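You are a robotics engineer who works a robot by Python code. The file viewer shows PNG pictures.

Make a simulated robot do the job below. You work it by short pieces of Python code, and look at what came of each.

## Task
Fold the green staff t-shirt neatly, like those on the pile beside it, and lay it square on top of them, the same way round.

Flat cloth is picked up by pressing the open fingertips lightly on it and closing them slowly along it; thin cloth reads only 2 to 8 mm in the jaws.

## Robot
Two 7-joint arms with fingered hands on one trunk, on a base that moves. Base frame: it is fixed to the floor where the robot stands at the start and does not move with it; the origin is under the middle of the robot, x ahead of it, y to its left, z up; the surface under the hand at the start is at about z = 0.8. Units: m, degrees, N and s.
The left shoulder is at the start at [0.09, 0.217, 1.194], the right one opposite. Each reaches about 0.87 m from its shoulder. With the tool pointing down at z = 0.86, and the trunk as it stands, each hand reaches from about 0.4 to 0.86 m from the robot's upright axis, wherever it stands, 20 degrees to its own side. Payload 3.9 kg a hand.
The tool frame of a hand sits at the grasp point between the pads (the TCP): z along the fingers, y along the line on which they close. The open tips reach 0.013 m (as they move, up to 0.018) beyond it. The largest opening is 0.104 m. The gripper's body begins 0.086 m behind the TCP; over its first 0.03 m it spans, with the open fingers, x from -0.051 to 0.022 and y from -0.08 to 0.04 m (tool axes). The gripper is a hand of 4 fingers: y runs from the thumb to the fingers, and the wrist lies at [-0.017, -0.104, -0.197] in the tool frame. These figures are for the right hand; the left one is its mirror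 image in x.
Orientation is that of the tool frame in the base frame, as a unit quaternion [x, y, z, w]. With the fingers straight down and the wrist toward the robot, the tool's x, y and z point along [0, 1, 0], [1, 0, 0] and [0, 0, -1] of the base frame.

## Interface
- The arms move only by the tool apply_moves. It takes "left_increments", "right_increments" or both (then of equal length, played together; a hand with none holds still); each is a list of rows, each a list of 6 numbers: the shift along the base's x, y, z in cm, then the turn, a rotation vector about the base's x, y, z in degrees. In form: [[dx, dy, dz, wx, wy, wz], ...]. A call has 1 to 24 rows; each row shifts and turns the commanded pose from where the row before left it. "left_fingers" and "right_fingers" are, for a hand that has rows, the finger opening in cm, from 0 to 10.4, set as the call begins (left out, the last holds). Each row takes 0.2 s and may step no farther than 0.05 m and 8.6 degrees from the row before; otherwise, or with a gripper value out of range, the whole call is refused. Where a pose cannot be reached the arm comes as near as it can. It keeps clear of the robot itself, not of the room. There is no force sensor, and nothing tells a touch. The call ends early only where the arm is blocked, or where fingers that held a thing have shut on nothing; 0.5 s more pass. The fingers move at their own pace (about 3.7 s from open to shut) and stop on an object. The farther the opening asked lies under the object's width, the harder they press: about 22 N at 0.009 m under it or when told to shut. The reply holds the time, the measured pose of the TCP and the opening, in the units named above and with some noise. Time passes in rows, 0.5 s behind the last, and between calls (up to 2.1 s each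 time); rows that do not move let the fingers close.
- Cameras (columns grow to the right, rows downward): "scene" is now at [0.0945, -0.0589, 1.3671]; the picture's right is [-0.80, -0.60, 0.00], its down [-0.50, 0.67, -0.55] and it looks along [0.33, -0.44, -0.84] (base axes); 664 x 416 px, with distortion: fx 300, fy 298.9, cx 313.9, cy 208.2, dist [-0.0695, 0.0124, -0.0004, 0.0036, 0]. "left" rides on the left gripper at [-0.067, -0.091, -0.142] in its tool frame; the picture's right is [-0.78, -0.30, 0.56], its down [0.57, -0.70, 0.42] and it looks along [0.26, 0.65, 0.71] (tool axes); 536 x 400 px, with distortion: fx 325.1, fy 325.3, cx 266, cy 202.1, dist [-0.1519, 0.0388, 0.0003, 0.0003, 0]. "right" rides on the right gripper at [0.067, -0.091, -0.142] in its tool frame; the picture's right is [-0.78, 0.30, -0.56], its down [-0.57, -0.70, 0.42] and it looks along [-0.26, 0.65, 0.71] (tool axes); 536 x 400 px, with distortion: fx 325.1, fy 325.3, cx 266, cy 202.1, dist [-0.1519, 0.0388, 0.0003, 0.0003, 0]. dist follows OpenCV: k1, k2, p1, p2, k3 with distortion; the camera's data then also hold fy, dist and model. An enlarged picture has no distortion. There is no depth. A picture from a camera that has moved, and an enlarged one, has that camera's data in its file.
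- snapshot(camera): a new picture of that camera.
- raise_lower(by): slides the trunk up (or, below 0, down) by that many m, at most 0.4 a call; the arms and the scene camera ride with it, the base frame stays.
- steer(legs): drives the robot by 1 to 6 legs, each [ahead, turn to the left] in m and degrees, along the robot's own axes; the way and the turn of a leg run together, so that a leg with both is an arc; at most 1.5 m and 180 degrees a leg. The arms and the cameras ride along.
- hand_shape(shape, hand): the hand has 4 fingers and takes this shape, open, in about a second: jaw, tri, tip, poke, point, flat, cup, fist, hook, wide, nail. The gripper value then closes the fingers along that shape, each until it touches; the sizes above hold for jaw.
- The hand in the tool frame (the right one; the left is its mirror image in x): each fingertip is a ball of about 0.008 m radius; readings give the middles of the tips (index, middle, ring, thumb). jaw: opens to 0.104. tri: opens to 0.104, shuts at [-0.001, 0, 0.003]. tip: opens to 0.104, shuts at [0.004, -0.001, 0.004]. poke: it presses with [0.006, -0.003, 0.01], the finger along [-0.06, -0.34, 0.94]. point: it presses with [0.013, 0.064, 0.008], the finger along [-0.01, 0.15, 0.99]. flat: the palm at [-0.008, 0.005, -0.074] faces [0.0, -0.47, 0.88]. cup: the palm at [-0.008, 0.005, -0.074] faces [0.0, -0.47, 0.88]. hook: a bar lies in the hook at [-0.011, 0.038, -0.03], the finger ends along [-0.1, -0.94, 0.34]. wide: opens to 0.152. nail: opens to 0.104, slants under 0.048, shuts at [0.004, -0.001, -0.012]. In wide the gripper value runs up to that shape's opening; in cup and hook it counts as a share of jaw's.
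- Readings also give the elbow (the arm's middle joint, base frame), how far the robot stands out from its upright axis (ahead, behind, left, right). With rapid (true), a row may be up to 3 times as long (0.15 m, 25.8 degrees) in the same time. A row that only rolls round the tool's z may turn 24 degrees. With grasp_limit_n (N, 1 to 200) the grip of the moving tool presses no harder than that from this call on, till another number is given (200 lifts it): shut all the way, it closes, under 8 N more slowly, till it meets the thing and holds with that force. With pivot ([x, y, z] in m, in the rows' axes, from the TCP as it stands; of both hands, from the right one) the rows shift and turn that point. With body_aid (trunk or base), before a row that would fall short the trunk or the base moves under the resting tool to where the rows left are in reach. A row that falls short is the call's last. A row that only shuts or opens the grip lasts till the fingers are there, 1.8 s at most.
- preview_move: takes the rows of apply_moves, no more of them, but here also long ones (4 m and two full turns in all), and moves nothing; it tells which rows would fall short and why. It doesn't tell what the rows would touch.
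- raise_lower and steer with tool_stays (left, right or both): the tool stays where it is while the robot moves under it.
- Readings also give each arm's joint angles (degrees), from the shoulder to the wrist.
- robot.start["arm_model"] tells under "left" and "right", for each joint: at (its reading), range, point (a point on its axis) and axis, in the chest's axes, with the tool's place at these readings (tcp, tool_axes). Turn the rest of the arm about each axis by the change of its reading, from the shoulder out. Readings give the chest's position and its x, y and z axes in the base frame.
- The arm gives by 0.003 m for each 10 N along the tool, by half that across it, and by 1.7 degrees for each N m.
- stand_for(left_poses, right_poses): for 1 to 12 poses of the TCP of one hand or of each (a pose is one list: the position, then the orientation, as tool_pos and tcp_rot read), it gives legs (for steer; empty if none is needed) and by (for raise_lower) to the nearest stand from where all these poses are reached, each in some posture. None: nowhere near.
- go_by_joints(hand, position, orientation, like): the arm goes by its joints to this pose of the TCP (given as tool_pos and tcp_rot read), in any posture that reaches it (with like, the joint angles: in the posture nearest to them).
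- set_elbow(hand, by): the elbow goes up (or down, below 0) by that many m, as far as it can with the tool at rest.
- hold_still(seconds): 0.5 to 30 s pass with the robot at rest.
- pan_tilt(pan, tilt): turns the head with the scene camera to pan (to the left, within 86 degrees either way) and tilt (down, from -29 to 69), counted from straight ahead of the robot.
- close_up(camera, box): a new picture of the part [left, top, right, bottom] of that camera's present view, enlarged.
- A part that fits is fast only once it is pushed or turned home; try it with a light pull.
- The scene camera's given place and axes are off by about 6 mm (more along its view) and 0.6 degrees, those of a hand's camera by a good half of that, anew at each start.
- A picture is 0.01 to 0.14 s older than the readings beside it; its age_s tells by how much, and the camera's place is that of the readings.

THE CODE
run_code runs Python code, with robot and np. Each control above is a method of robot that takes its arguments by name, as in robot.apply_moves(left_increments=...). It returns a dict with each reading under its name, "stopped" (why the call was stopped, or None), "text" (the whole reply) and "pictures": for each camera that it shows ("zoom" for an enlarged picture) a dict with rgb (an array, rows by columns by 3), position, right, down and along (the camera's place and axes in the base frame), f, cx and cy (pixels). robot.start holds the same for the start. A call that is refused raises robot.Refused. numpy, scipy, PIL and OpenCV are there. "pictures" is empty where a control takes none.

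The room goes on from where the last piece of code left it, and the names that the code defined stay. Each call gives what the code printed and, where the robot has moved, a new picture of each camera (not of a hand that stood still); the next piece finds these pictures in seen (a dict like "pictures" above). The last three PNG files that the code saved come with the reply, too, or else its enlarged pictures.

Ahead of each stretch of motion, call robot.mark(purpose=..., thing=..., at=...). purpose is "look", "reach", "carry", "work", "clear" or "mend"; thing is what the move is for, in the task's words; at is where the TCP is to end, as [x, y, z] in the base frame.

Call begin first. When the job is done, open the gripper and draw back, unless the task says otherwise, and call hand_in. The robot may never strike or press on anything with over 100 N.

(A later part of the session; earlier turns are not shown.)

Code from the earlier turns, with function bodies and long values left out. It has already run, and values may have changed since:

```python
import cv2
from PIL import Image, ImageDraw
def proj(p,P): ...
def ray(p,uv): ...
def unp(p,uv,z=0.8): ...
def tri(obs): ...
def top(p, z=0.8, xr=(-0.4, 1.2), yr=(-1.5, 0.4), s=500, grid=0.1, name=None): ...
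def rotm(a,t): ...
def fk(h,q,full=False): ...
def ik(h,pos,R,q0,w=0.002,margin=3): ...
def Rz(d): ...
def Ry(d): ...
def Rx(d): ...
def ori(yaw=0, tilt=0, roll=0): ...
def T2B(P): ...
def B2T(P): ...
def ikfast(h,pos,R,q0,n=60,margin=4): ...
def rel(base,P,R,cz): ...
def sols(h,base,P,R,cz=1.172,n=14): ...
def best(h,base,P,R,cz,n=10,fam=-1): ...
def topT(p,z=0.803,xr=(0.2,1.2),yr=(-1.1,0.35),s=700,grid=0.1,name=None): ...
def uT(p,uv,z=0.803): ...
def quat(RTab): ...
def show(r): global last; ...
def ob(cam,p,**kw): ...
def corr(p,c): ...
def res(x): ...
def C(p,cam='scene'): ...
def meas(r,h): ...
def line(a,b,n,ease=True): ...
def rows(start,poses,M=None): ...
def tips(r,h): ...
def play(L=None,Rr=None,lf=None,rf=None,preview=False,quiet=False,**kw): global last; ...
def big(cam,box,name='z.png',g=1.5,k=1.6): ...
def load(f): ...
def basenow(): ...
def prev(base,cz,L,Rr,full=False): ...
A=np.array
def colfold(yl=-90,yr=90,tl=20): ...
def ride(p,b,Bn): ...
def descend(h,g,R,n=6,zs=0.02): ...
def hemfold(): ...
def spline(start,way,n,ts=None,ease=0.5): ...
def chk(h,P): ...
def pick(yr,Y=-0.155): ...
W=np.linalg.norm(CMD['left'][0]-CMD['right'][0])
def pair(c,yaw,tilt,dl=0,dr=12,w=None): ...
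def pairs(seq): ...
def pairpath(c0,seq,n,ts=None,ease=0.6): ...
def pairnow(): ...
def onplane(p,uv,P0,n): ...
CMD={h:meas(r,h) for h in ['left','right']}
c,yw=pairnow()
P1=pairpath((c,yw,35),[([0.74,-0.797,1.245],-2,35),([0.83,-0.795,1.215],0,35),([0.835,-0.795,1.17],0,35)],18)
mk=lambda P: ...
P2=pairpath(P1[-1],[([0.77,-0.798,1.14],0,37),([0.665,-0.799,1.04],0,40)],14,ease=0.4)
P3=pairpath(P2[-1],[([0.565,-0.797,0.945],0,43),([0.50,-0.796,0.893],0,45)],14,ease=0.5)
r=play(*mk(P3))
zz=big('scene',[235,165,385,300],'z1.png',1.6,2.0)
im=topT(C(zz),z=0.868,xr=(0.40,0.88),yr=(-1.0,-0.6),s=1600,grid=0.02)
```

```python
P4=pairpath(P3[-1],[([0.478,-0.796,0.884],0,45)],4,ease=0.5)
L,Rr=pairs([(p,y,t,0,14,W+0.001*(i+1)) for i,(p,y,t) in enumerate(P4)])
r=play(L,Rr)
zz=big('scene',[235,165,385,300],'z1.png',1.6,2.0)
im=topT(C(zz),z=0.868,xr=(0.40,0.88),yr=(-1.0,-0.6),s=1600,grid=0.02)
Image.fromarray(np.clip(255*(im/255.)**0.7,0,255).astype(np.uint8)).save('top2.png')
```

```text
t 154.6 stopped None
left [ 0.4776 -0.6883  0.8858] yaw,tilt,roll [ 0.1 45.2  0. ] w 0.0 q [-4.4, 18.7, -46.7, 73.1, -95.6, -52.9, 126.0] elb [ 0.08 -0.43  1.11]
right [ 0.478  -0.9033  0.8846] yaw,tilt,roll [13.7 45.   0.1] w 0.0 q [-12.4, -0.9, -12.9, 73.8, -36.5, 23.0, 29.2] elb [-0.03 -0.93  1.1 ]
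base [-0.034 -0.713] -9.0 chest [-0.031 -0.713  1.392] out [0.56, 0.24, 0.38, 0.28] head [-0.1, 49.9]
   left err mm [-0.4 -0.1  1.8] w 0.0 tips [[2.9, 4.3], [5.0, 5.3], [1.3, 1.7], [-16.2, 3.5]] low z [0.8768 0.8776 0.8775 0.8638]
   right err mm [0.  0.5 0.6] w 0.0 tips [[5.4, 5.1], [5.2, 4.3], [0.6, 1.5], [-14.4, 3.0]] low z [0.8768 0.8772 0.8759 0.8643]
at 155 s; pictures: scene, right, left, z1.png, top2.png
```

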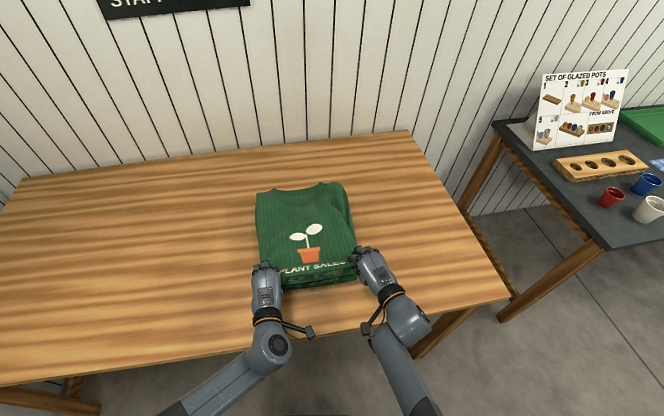

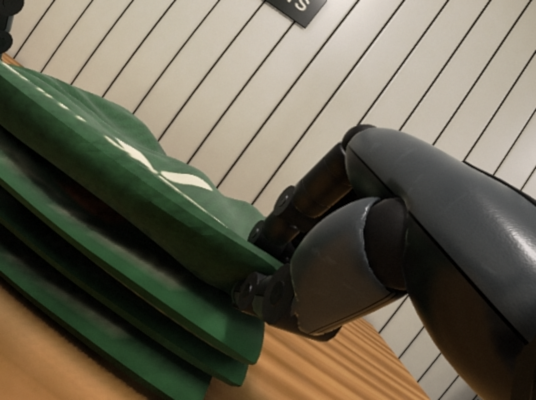

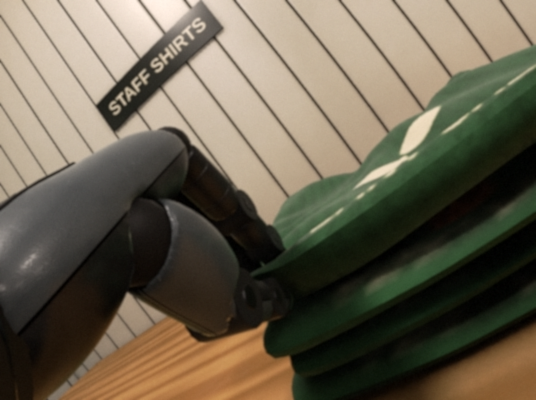

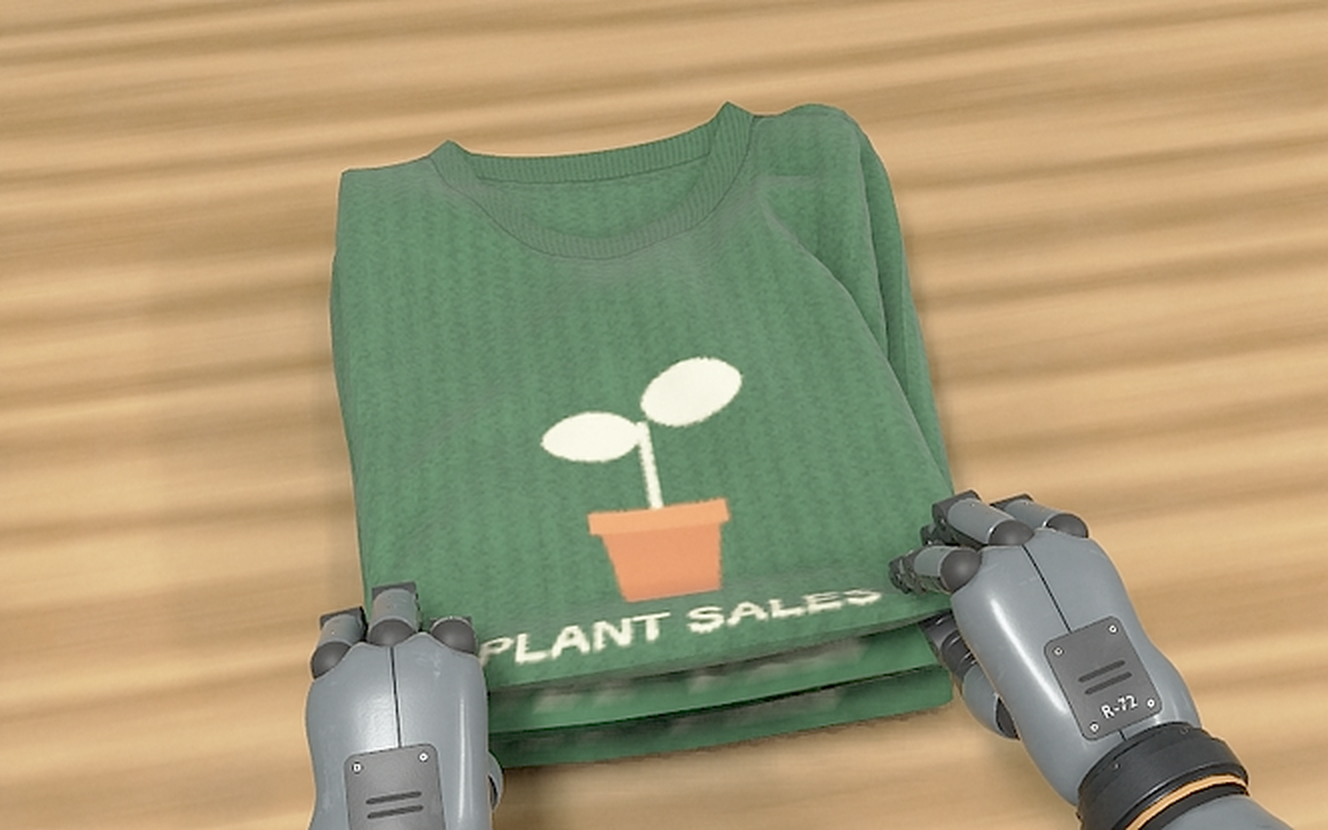

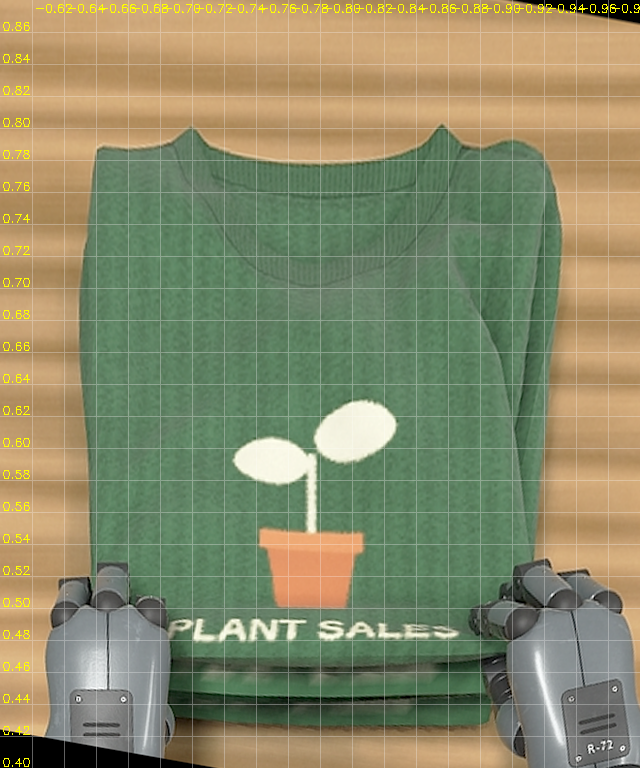

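```python
robot.mark(purpose='clear',thing='folded green staff t-shirt: let go on the pile',at=T2B([0.40,-0.68,0.90]).tolist())
w=W+0.004
seq=[([0.478,-0.796,0.884+0.001*i],0,45,0,14,w) for i in range(1,6)]+[([0.478-dx,-0.796,0.889+dz],0,45,0,14,w+dw) for dx,dz,dw in [(0.006,0.001,0),(0.018,0.002,0.002),(0.035,0.004,0.006),(0.055,0.008,0.012),(0.07,0.013,0.018),(0.078,0.017,0.022)]]
L,Rr=pairs(seq)
r=play(L,Rr,preview=True)
if 'every row' in r['text']:
    r=play(L,Rr,4.0,4.0)
    zz=big('scene',[235,165,385,300],'z1.png',1.6,2.0)
```

```text
every row is in reach
left fingertips at the last pose, as now bent (base frame): [[0.108, -0.788, 0.906], [0.116, -0.772, 0.906], [0.119, -0.753, 0.907], [0.098, -0.773, 0.893]]
right fingertips at the last pose, as now bent (base frame): [[0.023, -0.992, 0.907], [0.019, -1.01, 0.907], [0.011, -1.027, 0.906], [0.007, -0.996, 0.894]]
t 158.0 stopped None
left [ 0.3992 -0.6777  0.9061] yaw,tilt,roll [ 0.1 45.2  0. ] w 0.0403 q [-15.3, 23.7, -50.0, 86.0, -97.8, -57.5, 123.0] elb [ 0.02 -0.4   1.12]
right [ 0.3997 -0.9142  0.9066] yaw,tilt,roll [13.8 45.1  0.1] w 0.0406 q [-27.2, 4.1, -15.9, 89.0, -38.2, 23.6, 32.3] elb [-0.11 -0.93  1.12]
base [-0.035 -0.713] -9.0 chest [-0.031 -0.713  1.392] out [0.5, 0.24, 0.4, 0.29] head [-0.1, 49.9]
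   left err mm [-0.8 -0.5  0.1] w 0.0403 tips [[28.1, 3.0], [28.0, 4.3], [27.8, -0.1], [-28.8, 3.8]] low z [0.9159 0.915  0.9179 0.875 ]
   right err mm [-0.3  0.6  0.6] w 0.0406 tips [[28.1, 3.5], [27.7, 3.1], [28.6, 1.6], [-29.5, 3.1]] low z [0.9161 0.916  0.9177 0.8755]
at 158 s; pictures: scene, right, left, z1.png
```

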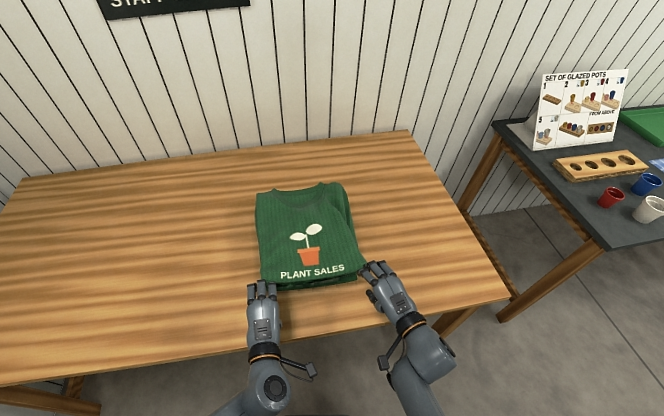

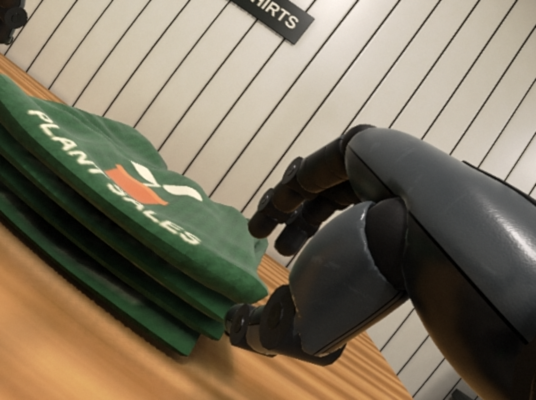

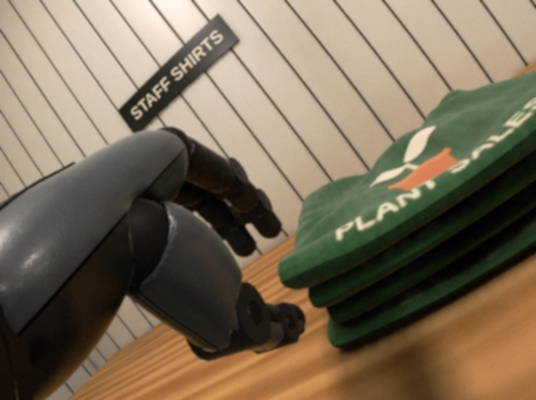

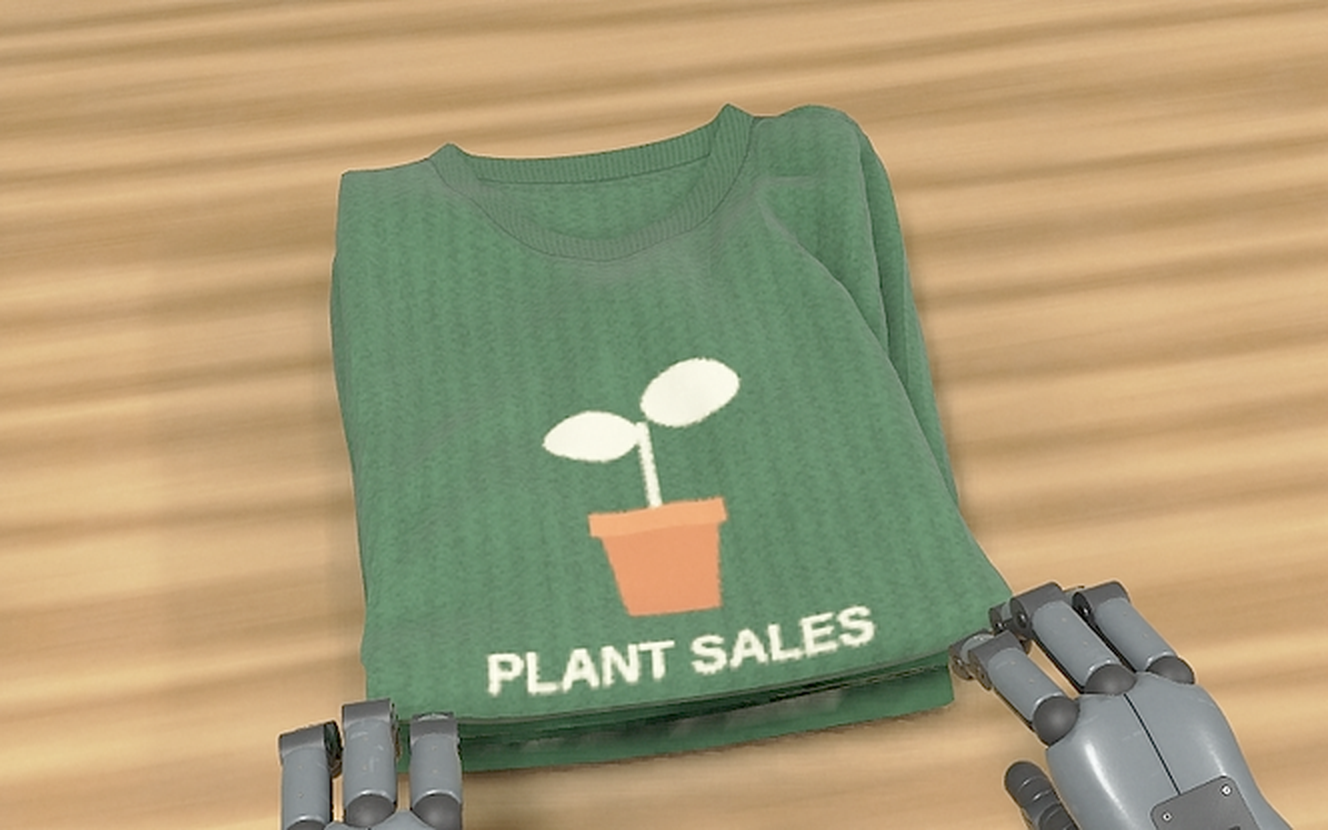

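```python
S16=dict(seen);zs=zz
zR=big('right',[0,60,290,280],'z2.png',1.5,2.2);zL=big('left',[260,60,536,300],'z3.png',1.5,2.2)
im=topT(C(zs),z=0.872,xr=(0.40,0.86),yr=(-1.0,-0.6),s=1600,grid=0.02)
s_=1600
for (X0,X1,Y0,Y1) in [(0.455,0.78,-0.66,-0.933)]:
    cv2.rectangle(im,(int((-0.6-Y0)*s_),int((0.86-X1)*s_)),(int((-0.6-Y1)*s_),int((0.86-X0)*s_)),(255,0,0),1)
Image.fromarray(np.clip(255*(im/255.)**0.7,0,255).astype(np.uint8)).save('top2.png')
```

```text
at 158 s; pictures: z2.png, z3.png, top2.png
```

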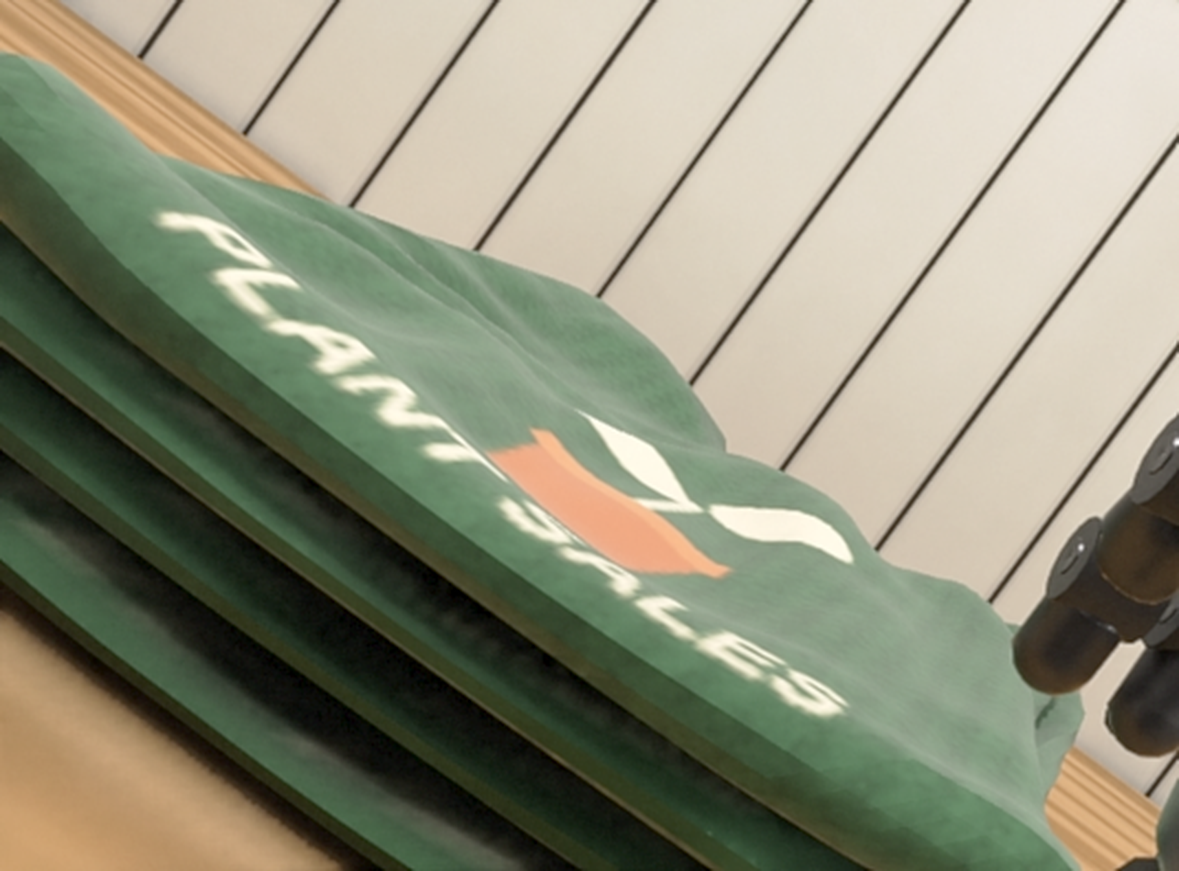

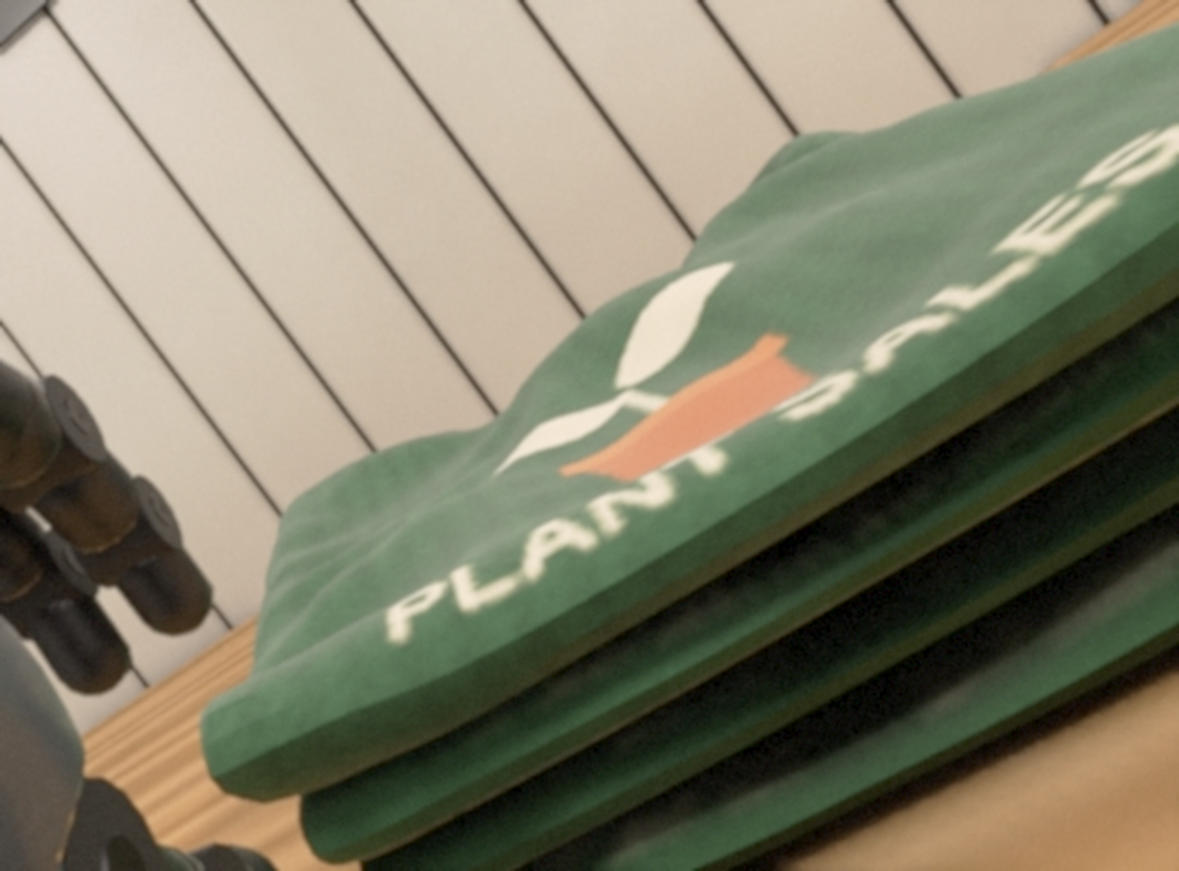

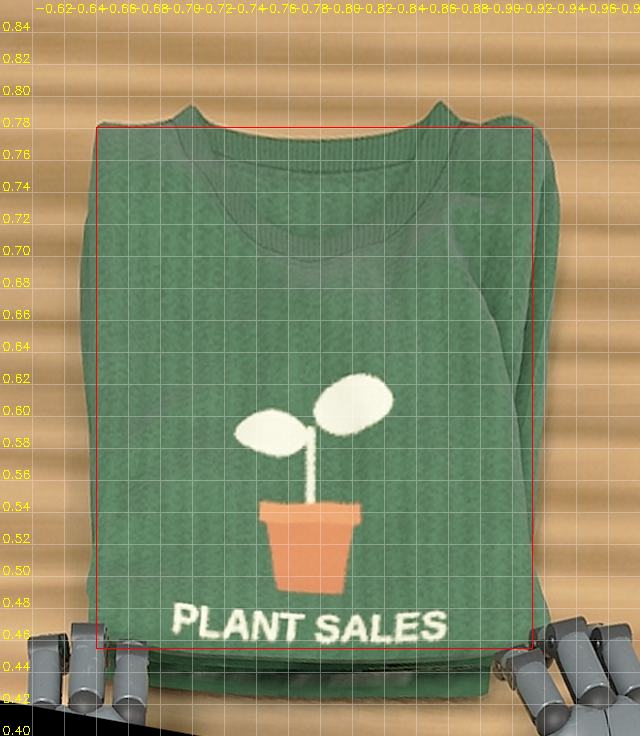

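```python
def T3(s=None,r=None,l=None):
    o=[]
    if s:o.append((C(zs),A(s)/2.0))
    if r:o.append((C(zR,'right'),A(r)/2.2))
    if l:o.append((C(zL,'left'),A(l)/2.2))
    X_,e=tri(o);return B2T(X_).round(3),e
print('P foot',T3((496,696),(162,220),(398,640)))
print('pot TL',T3((589,515),(533,430),(560,470)))
print('pot TR',T3((723,498),(730,570),(772,335)))
print('stem top',T3((641,424),(703,510),(625,392)))
print('leaf L',T3((543,443),(580,412),(497,470)))
print('leaf R',T3((738,375),(852,560),(733,263)))
print('bump L',T3(None,(600,298),(300,495)),T3(None,(640,330),(380,452)))
print('bump R',T3(None,(965,585),(805,135)))
print('bump M',T3(None,(830,495),(610,300)))
for p,c,uvs in [(zR,'right',[(480,252),(600,298),(690,382),(725,450),(830,495),(965,585)]),(zL,'left',[(300,495),(380,452),(490,425),(610,300),(805,135),(960,100)])]:
    q=C(p,c);print(c,B2T(q['position']).round(3))
    for X0 in [0.62,0.68,0.74]:
        print('  X',X0,onplane(q,A(uvs)/2.2,A([X0,0,0]),A([1.,0,0]))[:,1:].round(3).tolist())
```

```text
P foot (array([ 0.456, -0.71 ,  0.882]), [0.002, 0.0048, 0.0035])
pot TL (array([ 0.541, -0.76 ,  0.874]), [0.004, 0.0084, 0.0049])
pot TR (array([ 0.541, -0.824,  0.874]), [0.0024, 0.0061, 0.0041])
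stem top (array([ 0.59 , -0.794,  0.873]), [0.0013, 0.0057, 0.0047])
leaf L (array([ 0.585, -0.747,  0.876]), [0.0014, 0.006, 0.0052])
leaf R (array([ 0.599, -0.842,  0.887]), [0.0025, 0.0066, 0.0045])
bump L (array([ 0.705, -0.675,  0.895]), [0.0051, 0.0051]) (array([ 0.649, -0.719,  0.898]), [0.0028, 0.0028])
bump R (array([ 0.576, -0.873,  0.907]), [0.0062, 0.0062])
bump M (array([ 0.626, -0.814,  0.896]), [0.0046, 0.0046])
right [ 0.228 -0.886  0.943]
  X 0.62 [[-0.671, 0.887], [-0.713, 0.899], [-0.754, 0.894], [-0.778, 0.883], [-0.816, 0.892], [-0.871, 0.895]]
  X 0.68 [[-0.638, 0.879], [-0.687, 0.892], [-0.734, 0.887], [-0.761, 0.874], [-0.805, 0.884], [-0.869, 0.888]]
  X 0.74 [[-0.605, 0.87], [-0.66, 0.886], [-0.714, 0.88], [-0.744, 0.864], [-0.794, 0.877], [-0.867, 0.88]]
left [ 0.233 -0.744  0.945]
  X 0.62 [[-0.688, 0.908], [-0.72, 0.904], [-0.757, 0.889], [-0.813, 0.901], [-0.889, 0.909], [-0.929, 0.889]]
  X 0.68 [[-0.679, 0.902], [-0.717, 0.897], [-0.759, 0.88], [-0.824, 0.894], [-0.911, 0.903], [-0.957, 0.881]]
  X 0.74 [[-0.67, 0.896], [-0.713, 0.891], [-0.761, 0.872], [-0.835, 0.887], [-0.934, 0.897], [-0.986, 0.872]]
at 158 s; pictures: none, as the robot has not moved
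```

```python
robot.mark(purpose='reach',thing='folded green staff t-shirt: its puffed chest, to pat it flat',at=T2B([0.62,-0.71,0.86]).tolist())
r=robot.hand_shape(shape='flat',hand='left');r=robot.hand_shape(shape='flat',hand='right');show(r)
print(r['left_fingertips'],r['right_fingertips'])
for t in [15,20,25,28]:
    R=ori(0,t);print(t,(A(r['right_fingertips'])@R.T).round(3).tolist(),'palm',(R@A([-0.008,0.005,-0.074])).round(3),'cam',(R@A([0.067,-0.091,-0.142])).round(3),'wrist',(R@A([-0.017,-0.104,-0.197])).round(3))
```

```text
t 159.8 stopped None
left [ 0.3992 -0.6777  0.9062] yaw,tilt,roll [ 0.1 45.2  0. ] w 0.0 q [-15.3, 23.7, -50.0, 86.0, -97.8, -57.5, 123.0] elb [ 0.02 -0.4   1.12]
right [ 0.3997 -0.9141  0.9067] yaw,tilt,roll [13.8 45.1  0.1] w 0.0 q [-27.2, 4.0, -15.9, 89.0, -38.2, 23.6, 32.3] elb [-0.11 -0.93  1.12]
base [-0.035 -0.713] -9.0 chest [-0.032 -0.713  1.392] out [0.53, 0.24, 0.4, 0.29] head [-0.1, 49.9]
[[-0.0176, 0.0959, -0.0245], [0.0115, 0.1051, -0.0199], [0.0393, 0.0964, -0.0242], [-0.0433, 0.0544, -0.0474]] [[0.0166, 0.0932, -0.0215], [-0.0109, 0.1018, -0.0159], [-0.038, 0.0933, -0.0195], [0.0478, 0.0511, -0.044]]
15 [[0.084, 0.017, 0.045], [0.094, -0.011, 0.042], [0.085, -0.038, 0.043], [0.038, 0.048, 0.056]] palm [-0.014 -0.008  0.073] cam [-0.125  0.067  0.114] wrist [-0.151 -0.017  0.163]
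20 [[0.08, 0.017, 0.052], [0.09, -0.011, 0.05], [0.081, -0.038, 0.05], [0.033, 0.048, 0.059]] palm [-0.021 -0.008  0.071] cam [-0.134  0.067  0.102] wrist [-0.165 -0.017  0.15 ]
25 [[0.075, 0.017, 0.059], [0.086, -0.011, 0.057], [0.076, -0.038, 0.057], [0.028, 0.048, 0.061]] palm [-0.027 -0.008  0.069] cam [-0.142  0.067  0.09 ] wrist [-0.178 -0.017  0.135]
28 [[0.072, 0.017, 0.063], [0.082, -0.011, 0.062], [0.073, -0.038, 0.061], [0.024, 0.048, 0.063]] palm [-0.03  -0.008  0.068] cam [-0.147  0.067  0.083] wrist [-0.184 -0.017  0.125]
at 160 s; pictures: scene, right, left
```

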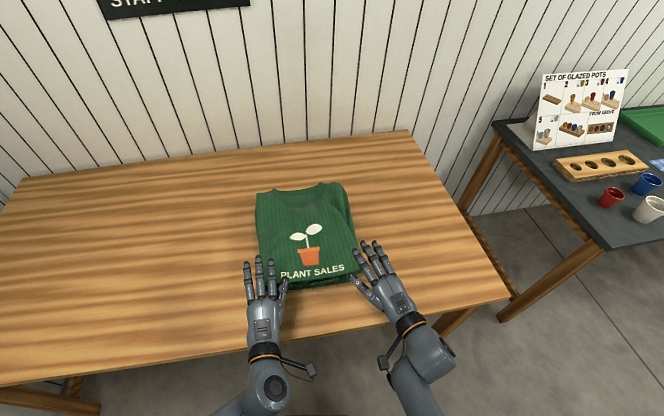

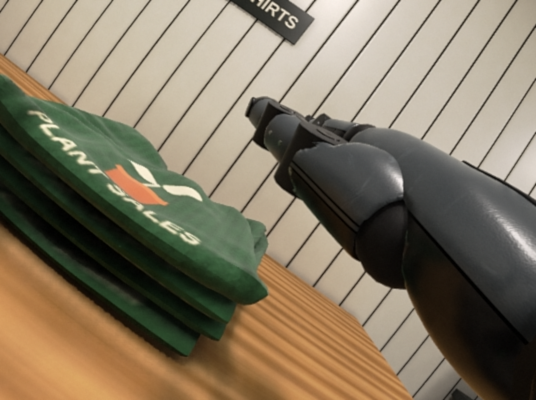

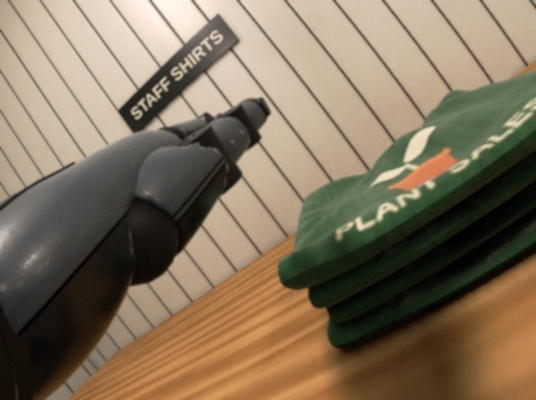

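```python
hl=(A([0.64,-0.71,0.88]),ori(-4,22));hr=(A([0.64,-0.878,0.88]),ori(6,22))
L=spline(CMD['left'],[(A([0.52,-0.695,0.905]),ori(-2,32)),hl],11);Rr=spline(CMD['right'],[(A([0.52,-0.895,0.905]),ori(10,32)),hr],11)
L+=line(hl,(A([0.64,-0.71,0.828]),hl[1]),6);Rr+=line(hr,(A([0.64,-0.878,0.828]),hr[1]),6)
r=play(L,Rr,preview=True)
if 'every row' in r['text']:
    robot.mark(purpose='work',thing='folded green staff t-shirt: pat it flat',at=T2B([0.64,-0.71,0.828]).tolist())
    r=play(L,Rr)
    big('scene',[235,165,385,300],'z1.png',1.6,2.0)
```

```text
right hand would fall short: row 16, 17 (row 16: the arm would meet the robot's body; short by 0.009 m and 0.0 degrees; another posture of the arm reaches the last pose; with body_aid the robot looks for a place from which the rows are in reach)
left fingertips at the last pose, as now bent (base frame): [[0.378, -0.954, 0.887], [0.4, -0.934, 0.885], [0.404, -0.905, 0.887], [0.325, -0.956, 0.892]]
right fingertips at the last pose, as now bent (base frame): [[0.33, -1.064, 0.884], [0.332, -1.093, 0.881], [0.315, -1.116, 0.881], [0.294, -1.021, 0.889]]
at 160 s; pictures: scene
```

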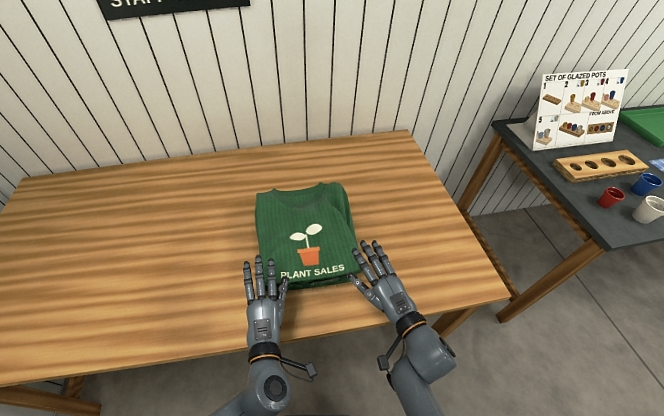

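```python
def pat(X,yl,yr,al,ar,t,z):
    hl=(A([X,yl,0.88]),ori(al,t));hr=(A([X,yr,0.88]),ori(ar,t))
    L=spline(CMD['left'],[(A([0.52,-0.695,0.905]),ori(al/2,32)),hl],11);Rr=spline(CMD['right'],[(A([0.52,-0.895,0.905]),ori(12,32)),hr],11)
    return L+line(hl,(A([X,yl,z]),hl[1]),6),Rr+line(hr,(A([X,yr,z]),hr[1]),6)
for a in [(0.625,-0.71,-0.878,-4,6,22,0.827),(0.63,-0.705,-0.885,-8,12,22,0.827),(0.615,-0.705,-0.885,-8,12,21,0.828)]:
    print(a);play(*pat(*a),preview=True)
```

```text
(0.625, -0.71, -0.878, -4, 6, 22, 0.827)
every row is in reach
left fingertips at the last pose, as now bent (base frame): [[0.364, -0.948, 0.886], [0.386, -0.928, 0.884], [0.39, -0.899, 0.886], [0.311, -0.951, 0.891]]
right fingertips at the last pose, as now bent (base frame): [[0.316, -1.058, 0.883], [0.318, -1.087, 0.881], [0.301, -1.11, 0.88], [0.28, -1.015, 0.888]]
(0.63, -0.705, -0.885, -8, 12, 22, 0.827)
every row is in reach
left fingertips at the last pose, as now bent (base frame): [[0.367, -0.95, 0.886], [0.39, -0.931, 0.884], [0.396, -0.902, 0.886], [0.314, -0.948, 0.892]]
right fingertips at the last pose, as now bent (base frame): [[0.319, -1.058, 0.883], [0.323, -1.087, 0.881], [0.309, -1.112, 0.88], [0.278, -1.019, 0.888]]
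(0.615, -0.705, -0.885, -8, 12, 21, 0.828)
every row is in reach
left fingertips at the last pose, as now bent (base frame): [[0.354, -0.945, 0.885], [0.377, -0.926, 0.884], [0.383, -0.897, 0.886], [0.301, -0.943, 0.892]]
right fingertips at the last pose, as now bent (base frame): [[0.306, -1.053, 0.883], [0.31, -1.081, 0.88], [0.295, -1.106, 0.88], [0.265, -1.013, 0.888]]
at 160 s; pictures: scene
```

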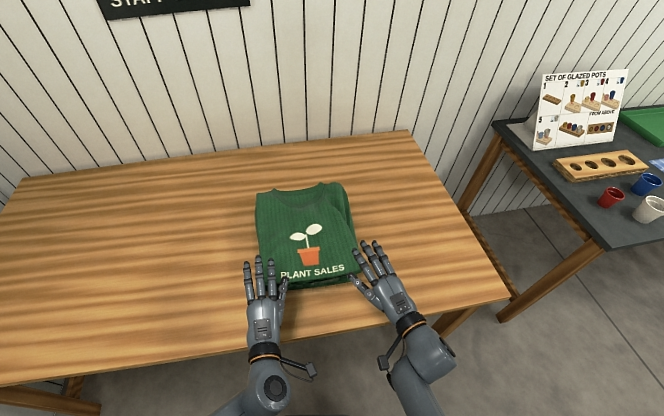

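```python
L,Rr=pat(0.625,-0.707,-0.882,-5,8,22,0.826)
L=[(p-[0,0,0.003*max(0,(i-10)/6)],R) for i,(p,R) in enumerate(L)]
robot.mark(purpose='work',thing='folded green staff t-shirt: pat it flat',at=T2B(L[-1][0]).tolist())
r=play(L,Rr)
big('scene',[235,165,385,300],'z1.png',1.6,2.0);
```

```text
t 163.7 stopped None
left [ 0.6239 -0.7078  0.8235] yaw,tilt,roll [-5.1 22.2  0.2] w 0.096 q [22.1, 9.6, -41.7, 42.4, -62.9, -27.5, 107.7] elb [ 0.21 -0.51  1.13]
right [ 0.6251 -0.8812  0.8261] yaw,tilt,roll [ 8.1 22.3  0. ] w 0.0 q [27.8, -10.1, 3.3, 30.0, -44.3, 2.9, 33.0] elb [ 0.17 -0.91  1.15]
base [-0.035 -0.713] -9.0 chest [-0.031 -0.713  1.392] out [0.78, 0.24, 0.32, 0.29] head [-0.1, 49.9]
   left err mm [-1.1 -0.8  0.5] w 0.096 tips [[95.0, -25.6], [105.1, -19.9], [96.4, -24.2], [55.4, -46.2]] low z [0.8751 0.8737 0.8745 0.8791]
   right err mm [0.1 0.8 0.1] w 0.0 tips [[95.8, -24.5], [105.0, -18.5], [97.0, -24.1], [55.4, -47.1]] low z [0.8771 0.875  0.8772 0.8827]
at 164 s; pictures: scene, right, left, z1.png
```

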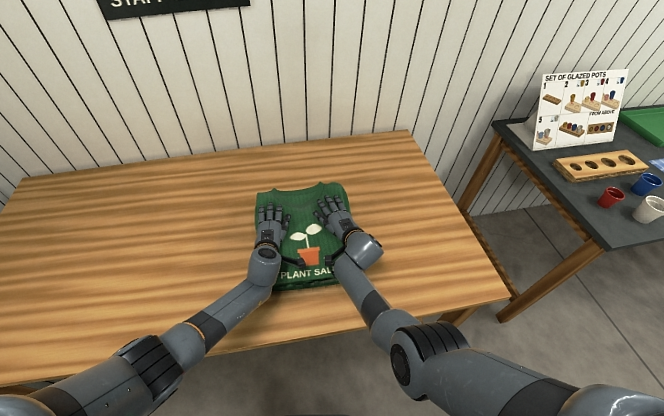

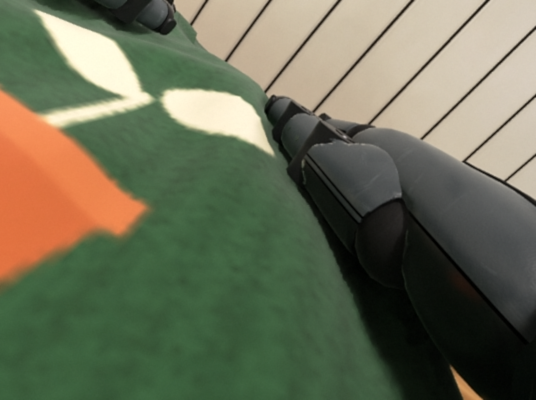

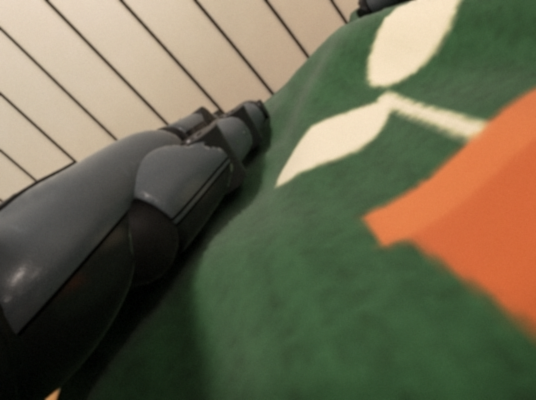

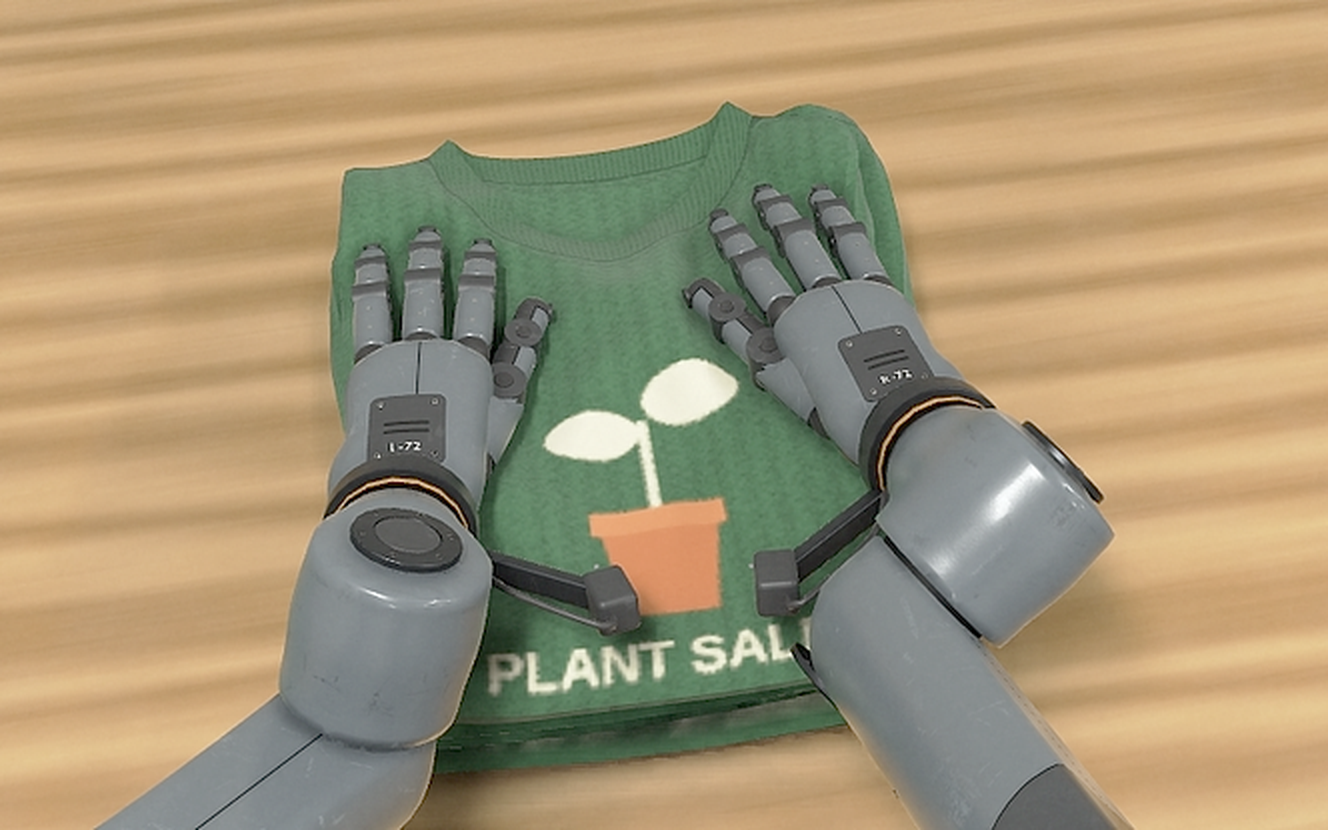

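```python
L=line(CMD['left'],(CMD['left'][0]-[0,0,0.008],CMD['left'][1]),3);Rr=line(CMD['right'],(CMD['right'][0]-[0,0,0.009],CMD['right'][1]),3)
r=play(L,Rr,preview=True)
if 'every row' in r['text']: r=play(L,Rr)
```

```text
every row is in reach
left fingertips at the last pose, as now bent (base frame): [[0.363, -0.946, 0.874], [0.386, -0.927, 0.872], [0.391, -0.898, 0.874], [0.313, -0.947, 0.879]]
right fingertips at the last pose, as now bent (base frame): [[0.316, -1.059, 0.876], [0.319, -1.088, 0.874], [0.303, -1.113, 0.876], [0.278, -1.024, 0.882]]
t 164.8 stopped None
left [ 0.6237 -0.7075  0.8162] yaw,tilt,roll [-5.  22.4  0.3] w 0.096 q [23.3, 9.3, -42.8, 39.3, -65.7, -27.1, 112.3] elb [ 0.21 -0.51  1.14]
right [ 0.6246 -0.8813  0.8186] yaw,tilt,roll [ 8.1 22.4 -0.1] w 0.0 q [30.9, -12.0, 11.7, 25.5, -42.6, 5.5, 24.1] elb [ 0.18 -0.9   1.16]
base [-0.035 -0.713] -9.0 chest [-0.032 -0.713  1.392] out [0.78, 0.24, 0.32, 0.3] head [-0.1, 49.9]
   left err mm [-1.3 -0.5  1.2] w 0.096 tips [[95.0, -25.6], [106.0, -19.8], [98.2, -23.3], [55.4, -46.2]] low z [0.868  0.8669 0.8673 0.8718]
   right err mm [-0.4  0.7  1.6] w 0.0 tips [[94.6, -21.9], [106.0, -19.1], [97.0, -24.1], [55.4, -47.1]] low z [0.8668 0.8686 0.8698 0.8752]
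at 165 s; pictures: scene, right, left
```

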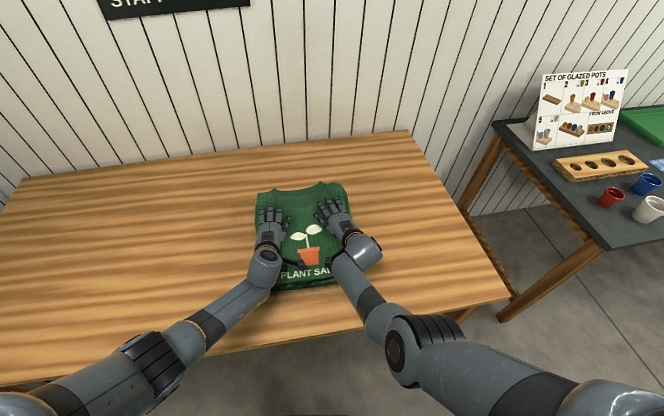

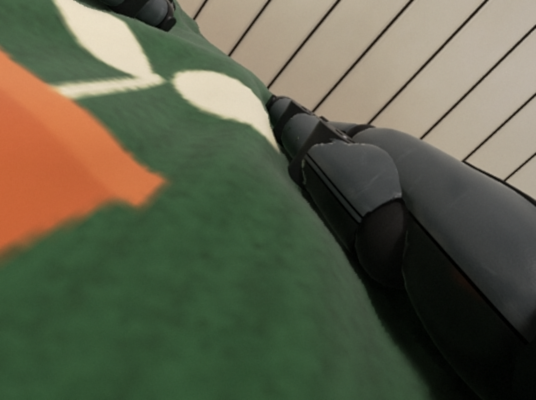

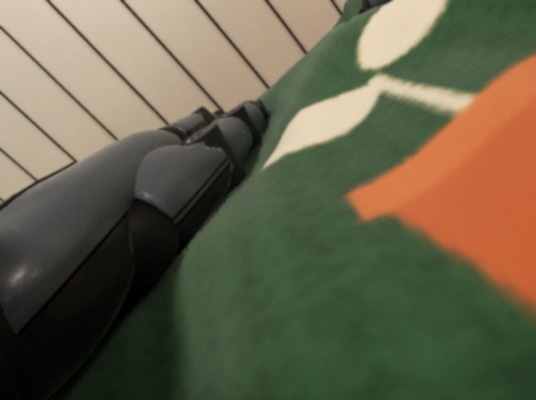

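```python
ul=(CMD['left'][0]+[0,0,0.06],CMD['left'][1]);ur=(CMD['right'][0]+[0,0,0.06],CMD['right'][1])
L=line(CMD['left'],ul,5)+spline(ul,[(A([0.52,-0.695,0.905]),ori(-2,32)),(A([0.385,-0.678,0.906]),ori(0,45))],11)
Rr=line(CMD['right'],ur,5)+spline(ur,[(A([0.52,-0.895,0.905]),ori(11,32)),(A([0.385,-0.914,0.906]),ori(14,45))],11)
r=play(L,Rr,preview=True)
if 'every row' in r['text']:
    robot.mark(purpose='clear',thing='folded green staff t-shirt: hands off the pile',at=T2B(L[-1][0]).tolist())
    r=play(L,Rr)
    zs2=big('scene',[235,165,385,300],'z1.png',1.6,2.0)
    zR2=big('right',[0,60,290,280],'z2.png',1.5,2.2);zL2=big('left',[260,60,536,300],'z3.png',1.5,2.2)
```

```text
every row is in reach
left fingertips at the last pose, as now bent (base frame): [[0.131, -0.809, 0.991], [0.152, -0.788, 0.995], [0.154, -0.758, 0.992], [0.082, -0.815, 0.978]]
right fingertips at the last pose, as now bent (base frame): [[0.053, -0.982, 0.992], [0.06, -1.012, 0.995], [0.046, -1.038, 0.992], [0.013, -0.952, 0.979]]
t 170.8 stopped None
left [ 0.3836 -0.6782  0.9063] yaw,tilt,roll [-0.2 45.   0.2] w 0.096 q [-15.0, 25.9, -53.6, 87.4, -95.7, -60.7, 122.4] elb [ 0.03 -0.39  1.13]
right [ 0.3845 -0.9137  0.9062] yaw,tilt,roll [14.  45.1 -0.1] w 0.0 q [-29.3, 7.8, -19.5, 92.2, -28.9, 21.8, 25.1] elb [-0.12 -0.95  1.13]
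base [-0.035 -0.713] -9.0 chest [-0.031 -0.713  1.392] out [0.52, 0.24, 0.41, 0.3] head [-0.1, 49.9]
   left err mm [-1.4 -0.2  0.3] w 0.096 tips [[95.0, -25.6], [106.0, -19.4], [96.7, -23.8], [55.4, -46.2]] low z [0.9835 0.987  0.9836 0.97  ]
   right err mm [-0.5  0.3  0.2] w 0.0 tips [[96.2, -23.4], [106.0, -19.1], [96.9, -22.6], [57.4, -45.3]] low z [0.9828 0.9868 0.9828 0.9708]
at 171 s; pictures: scene, right, left, z1.png, z2.png, z3.png
```

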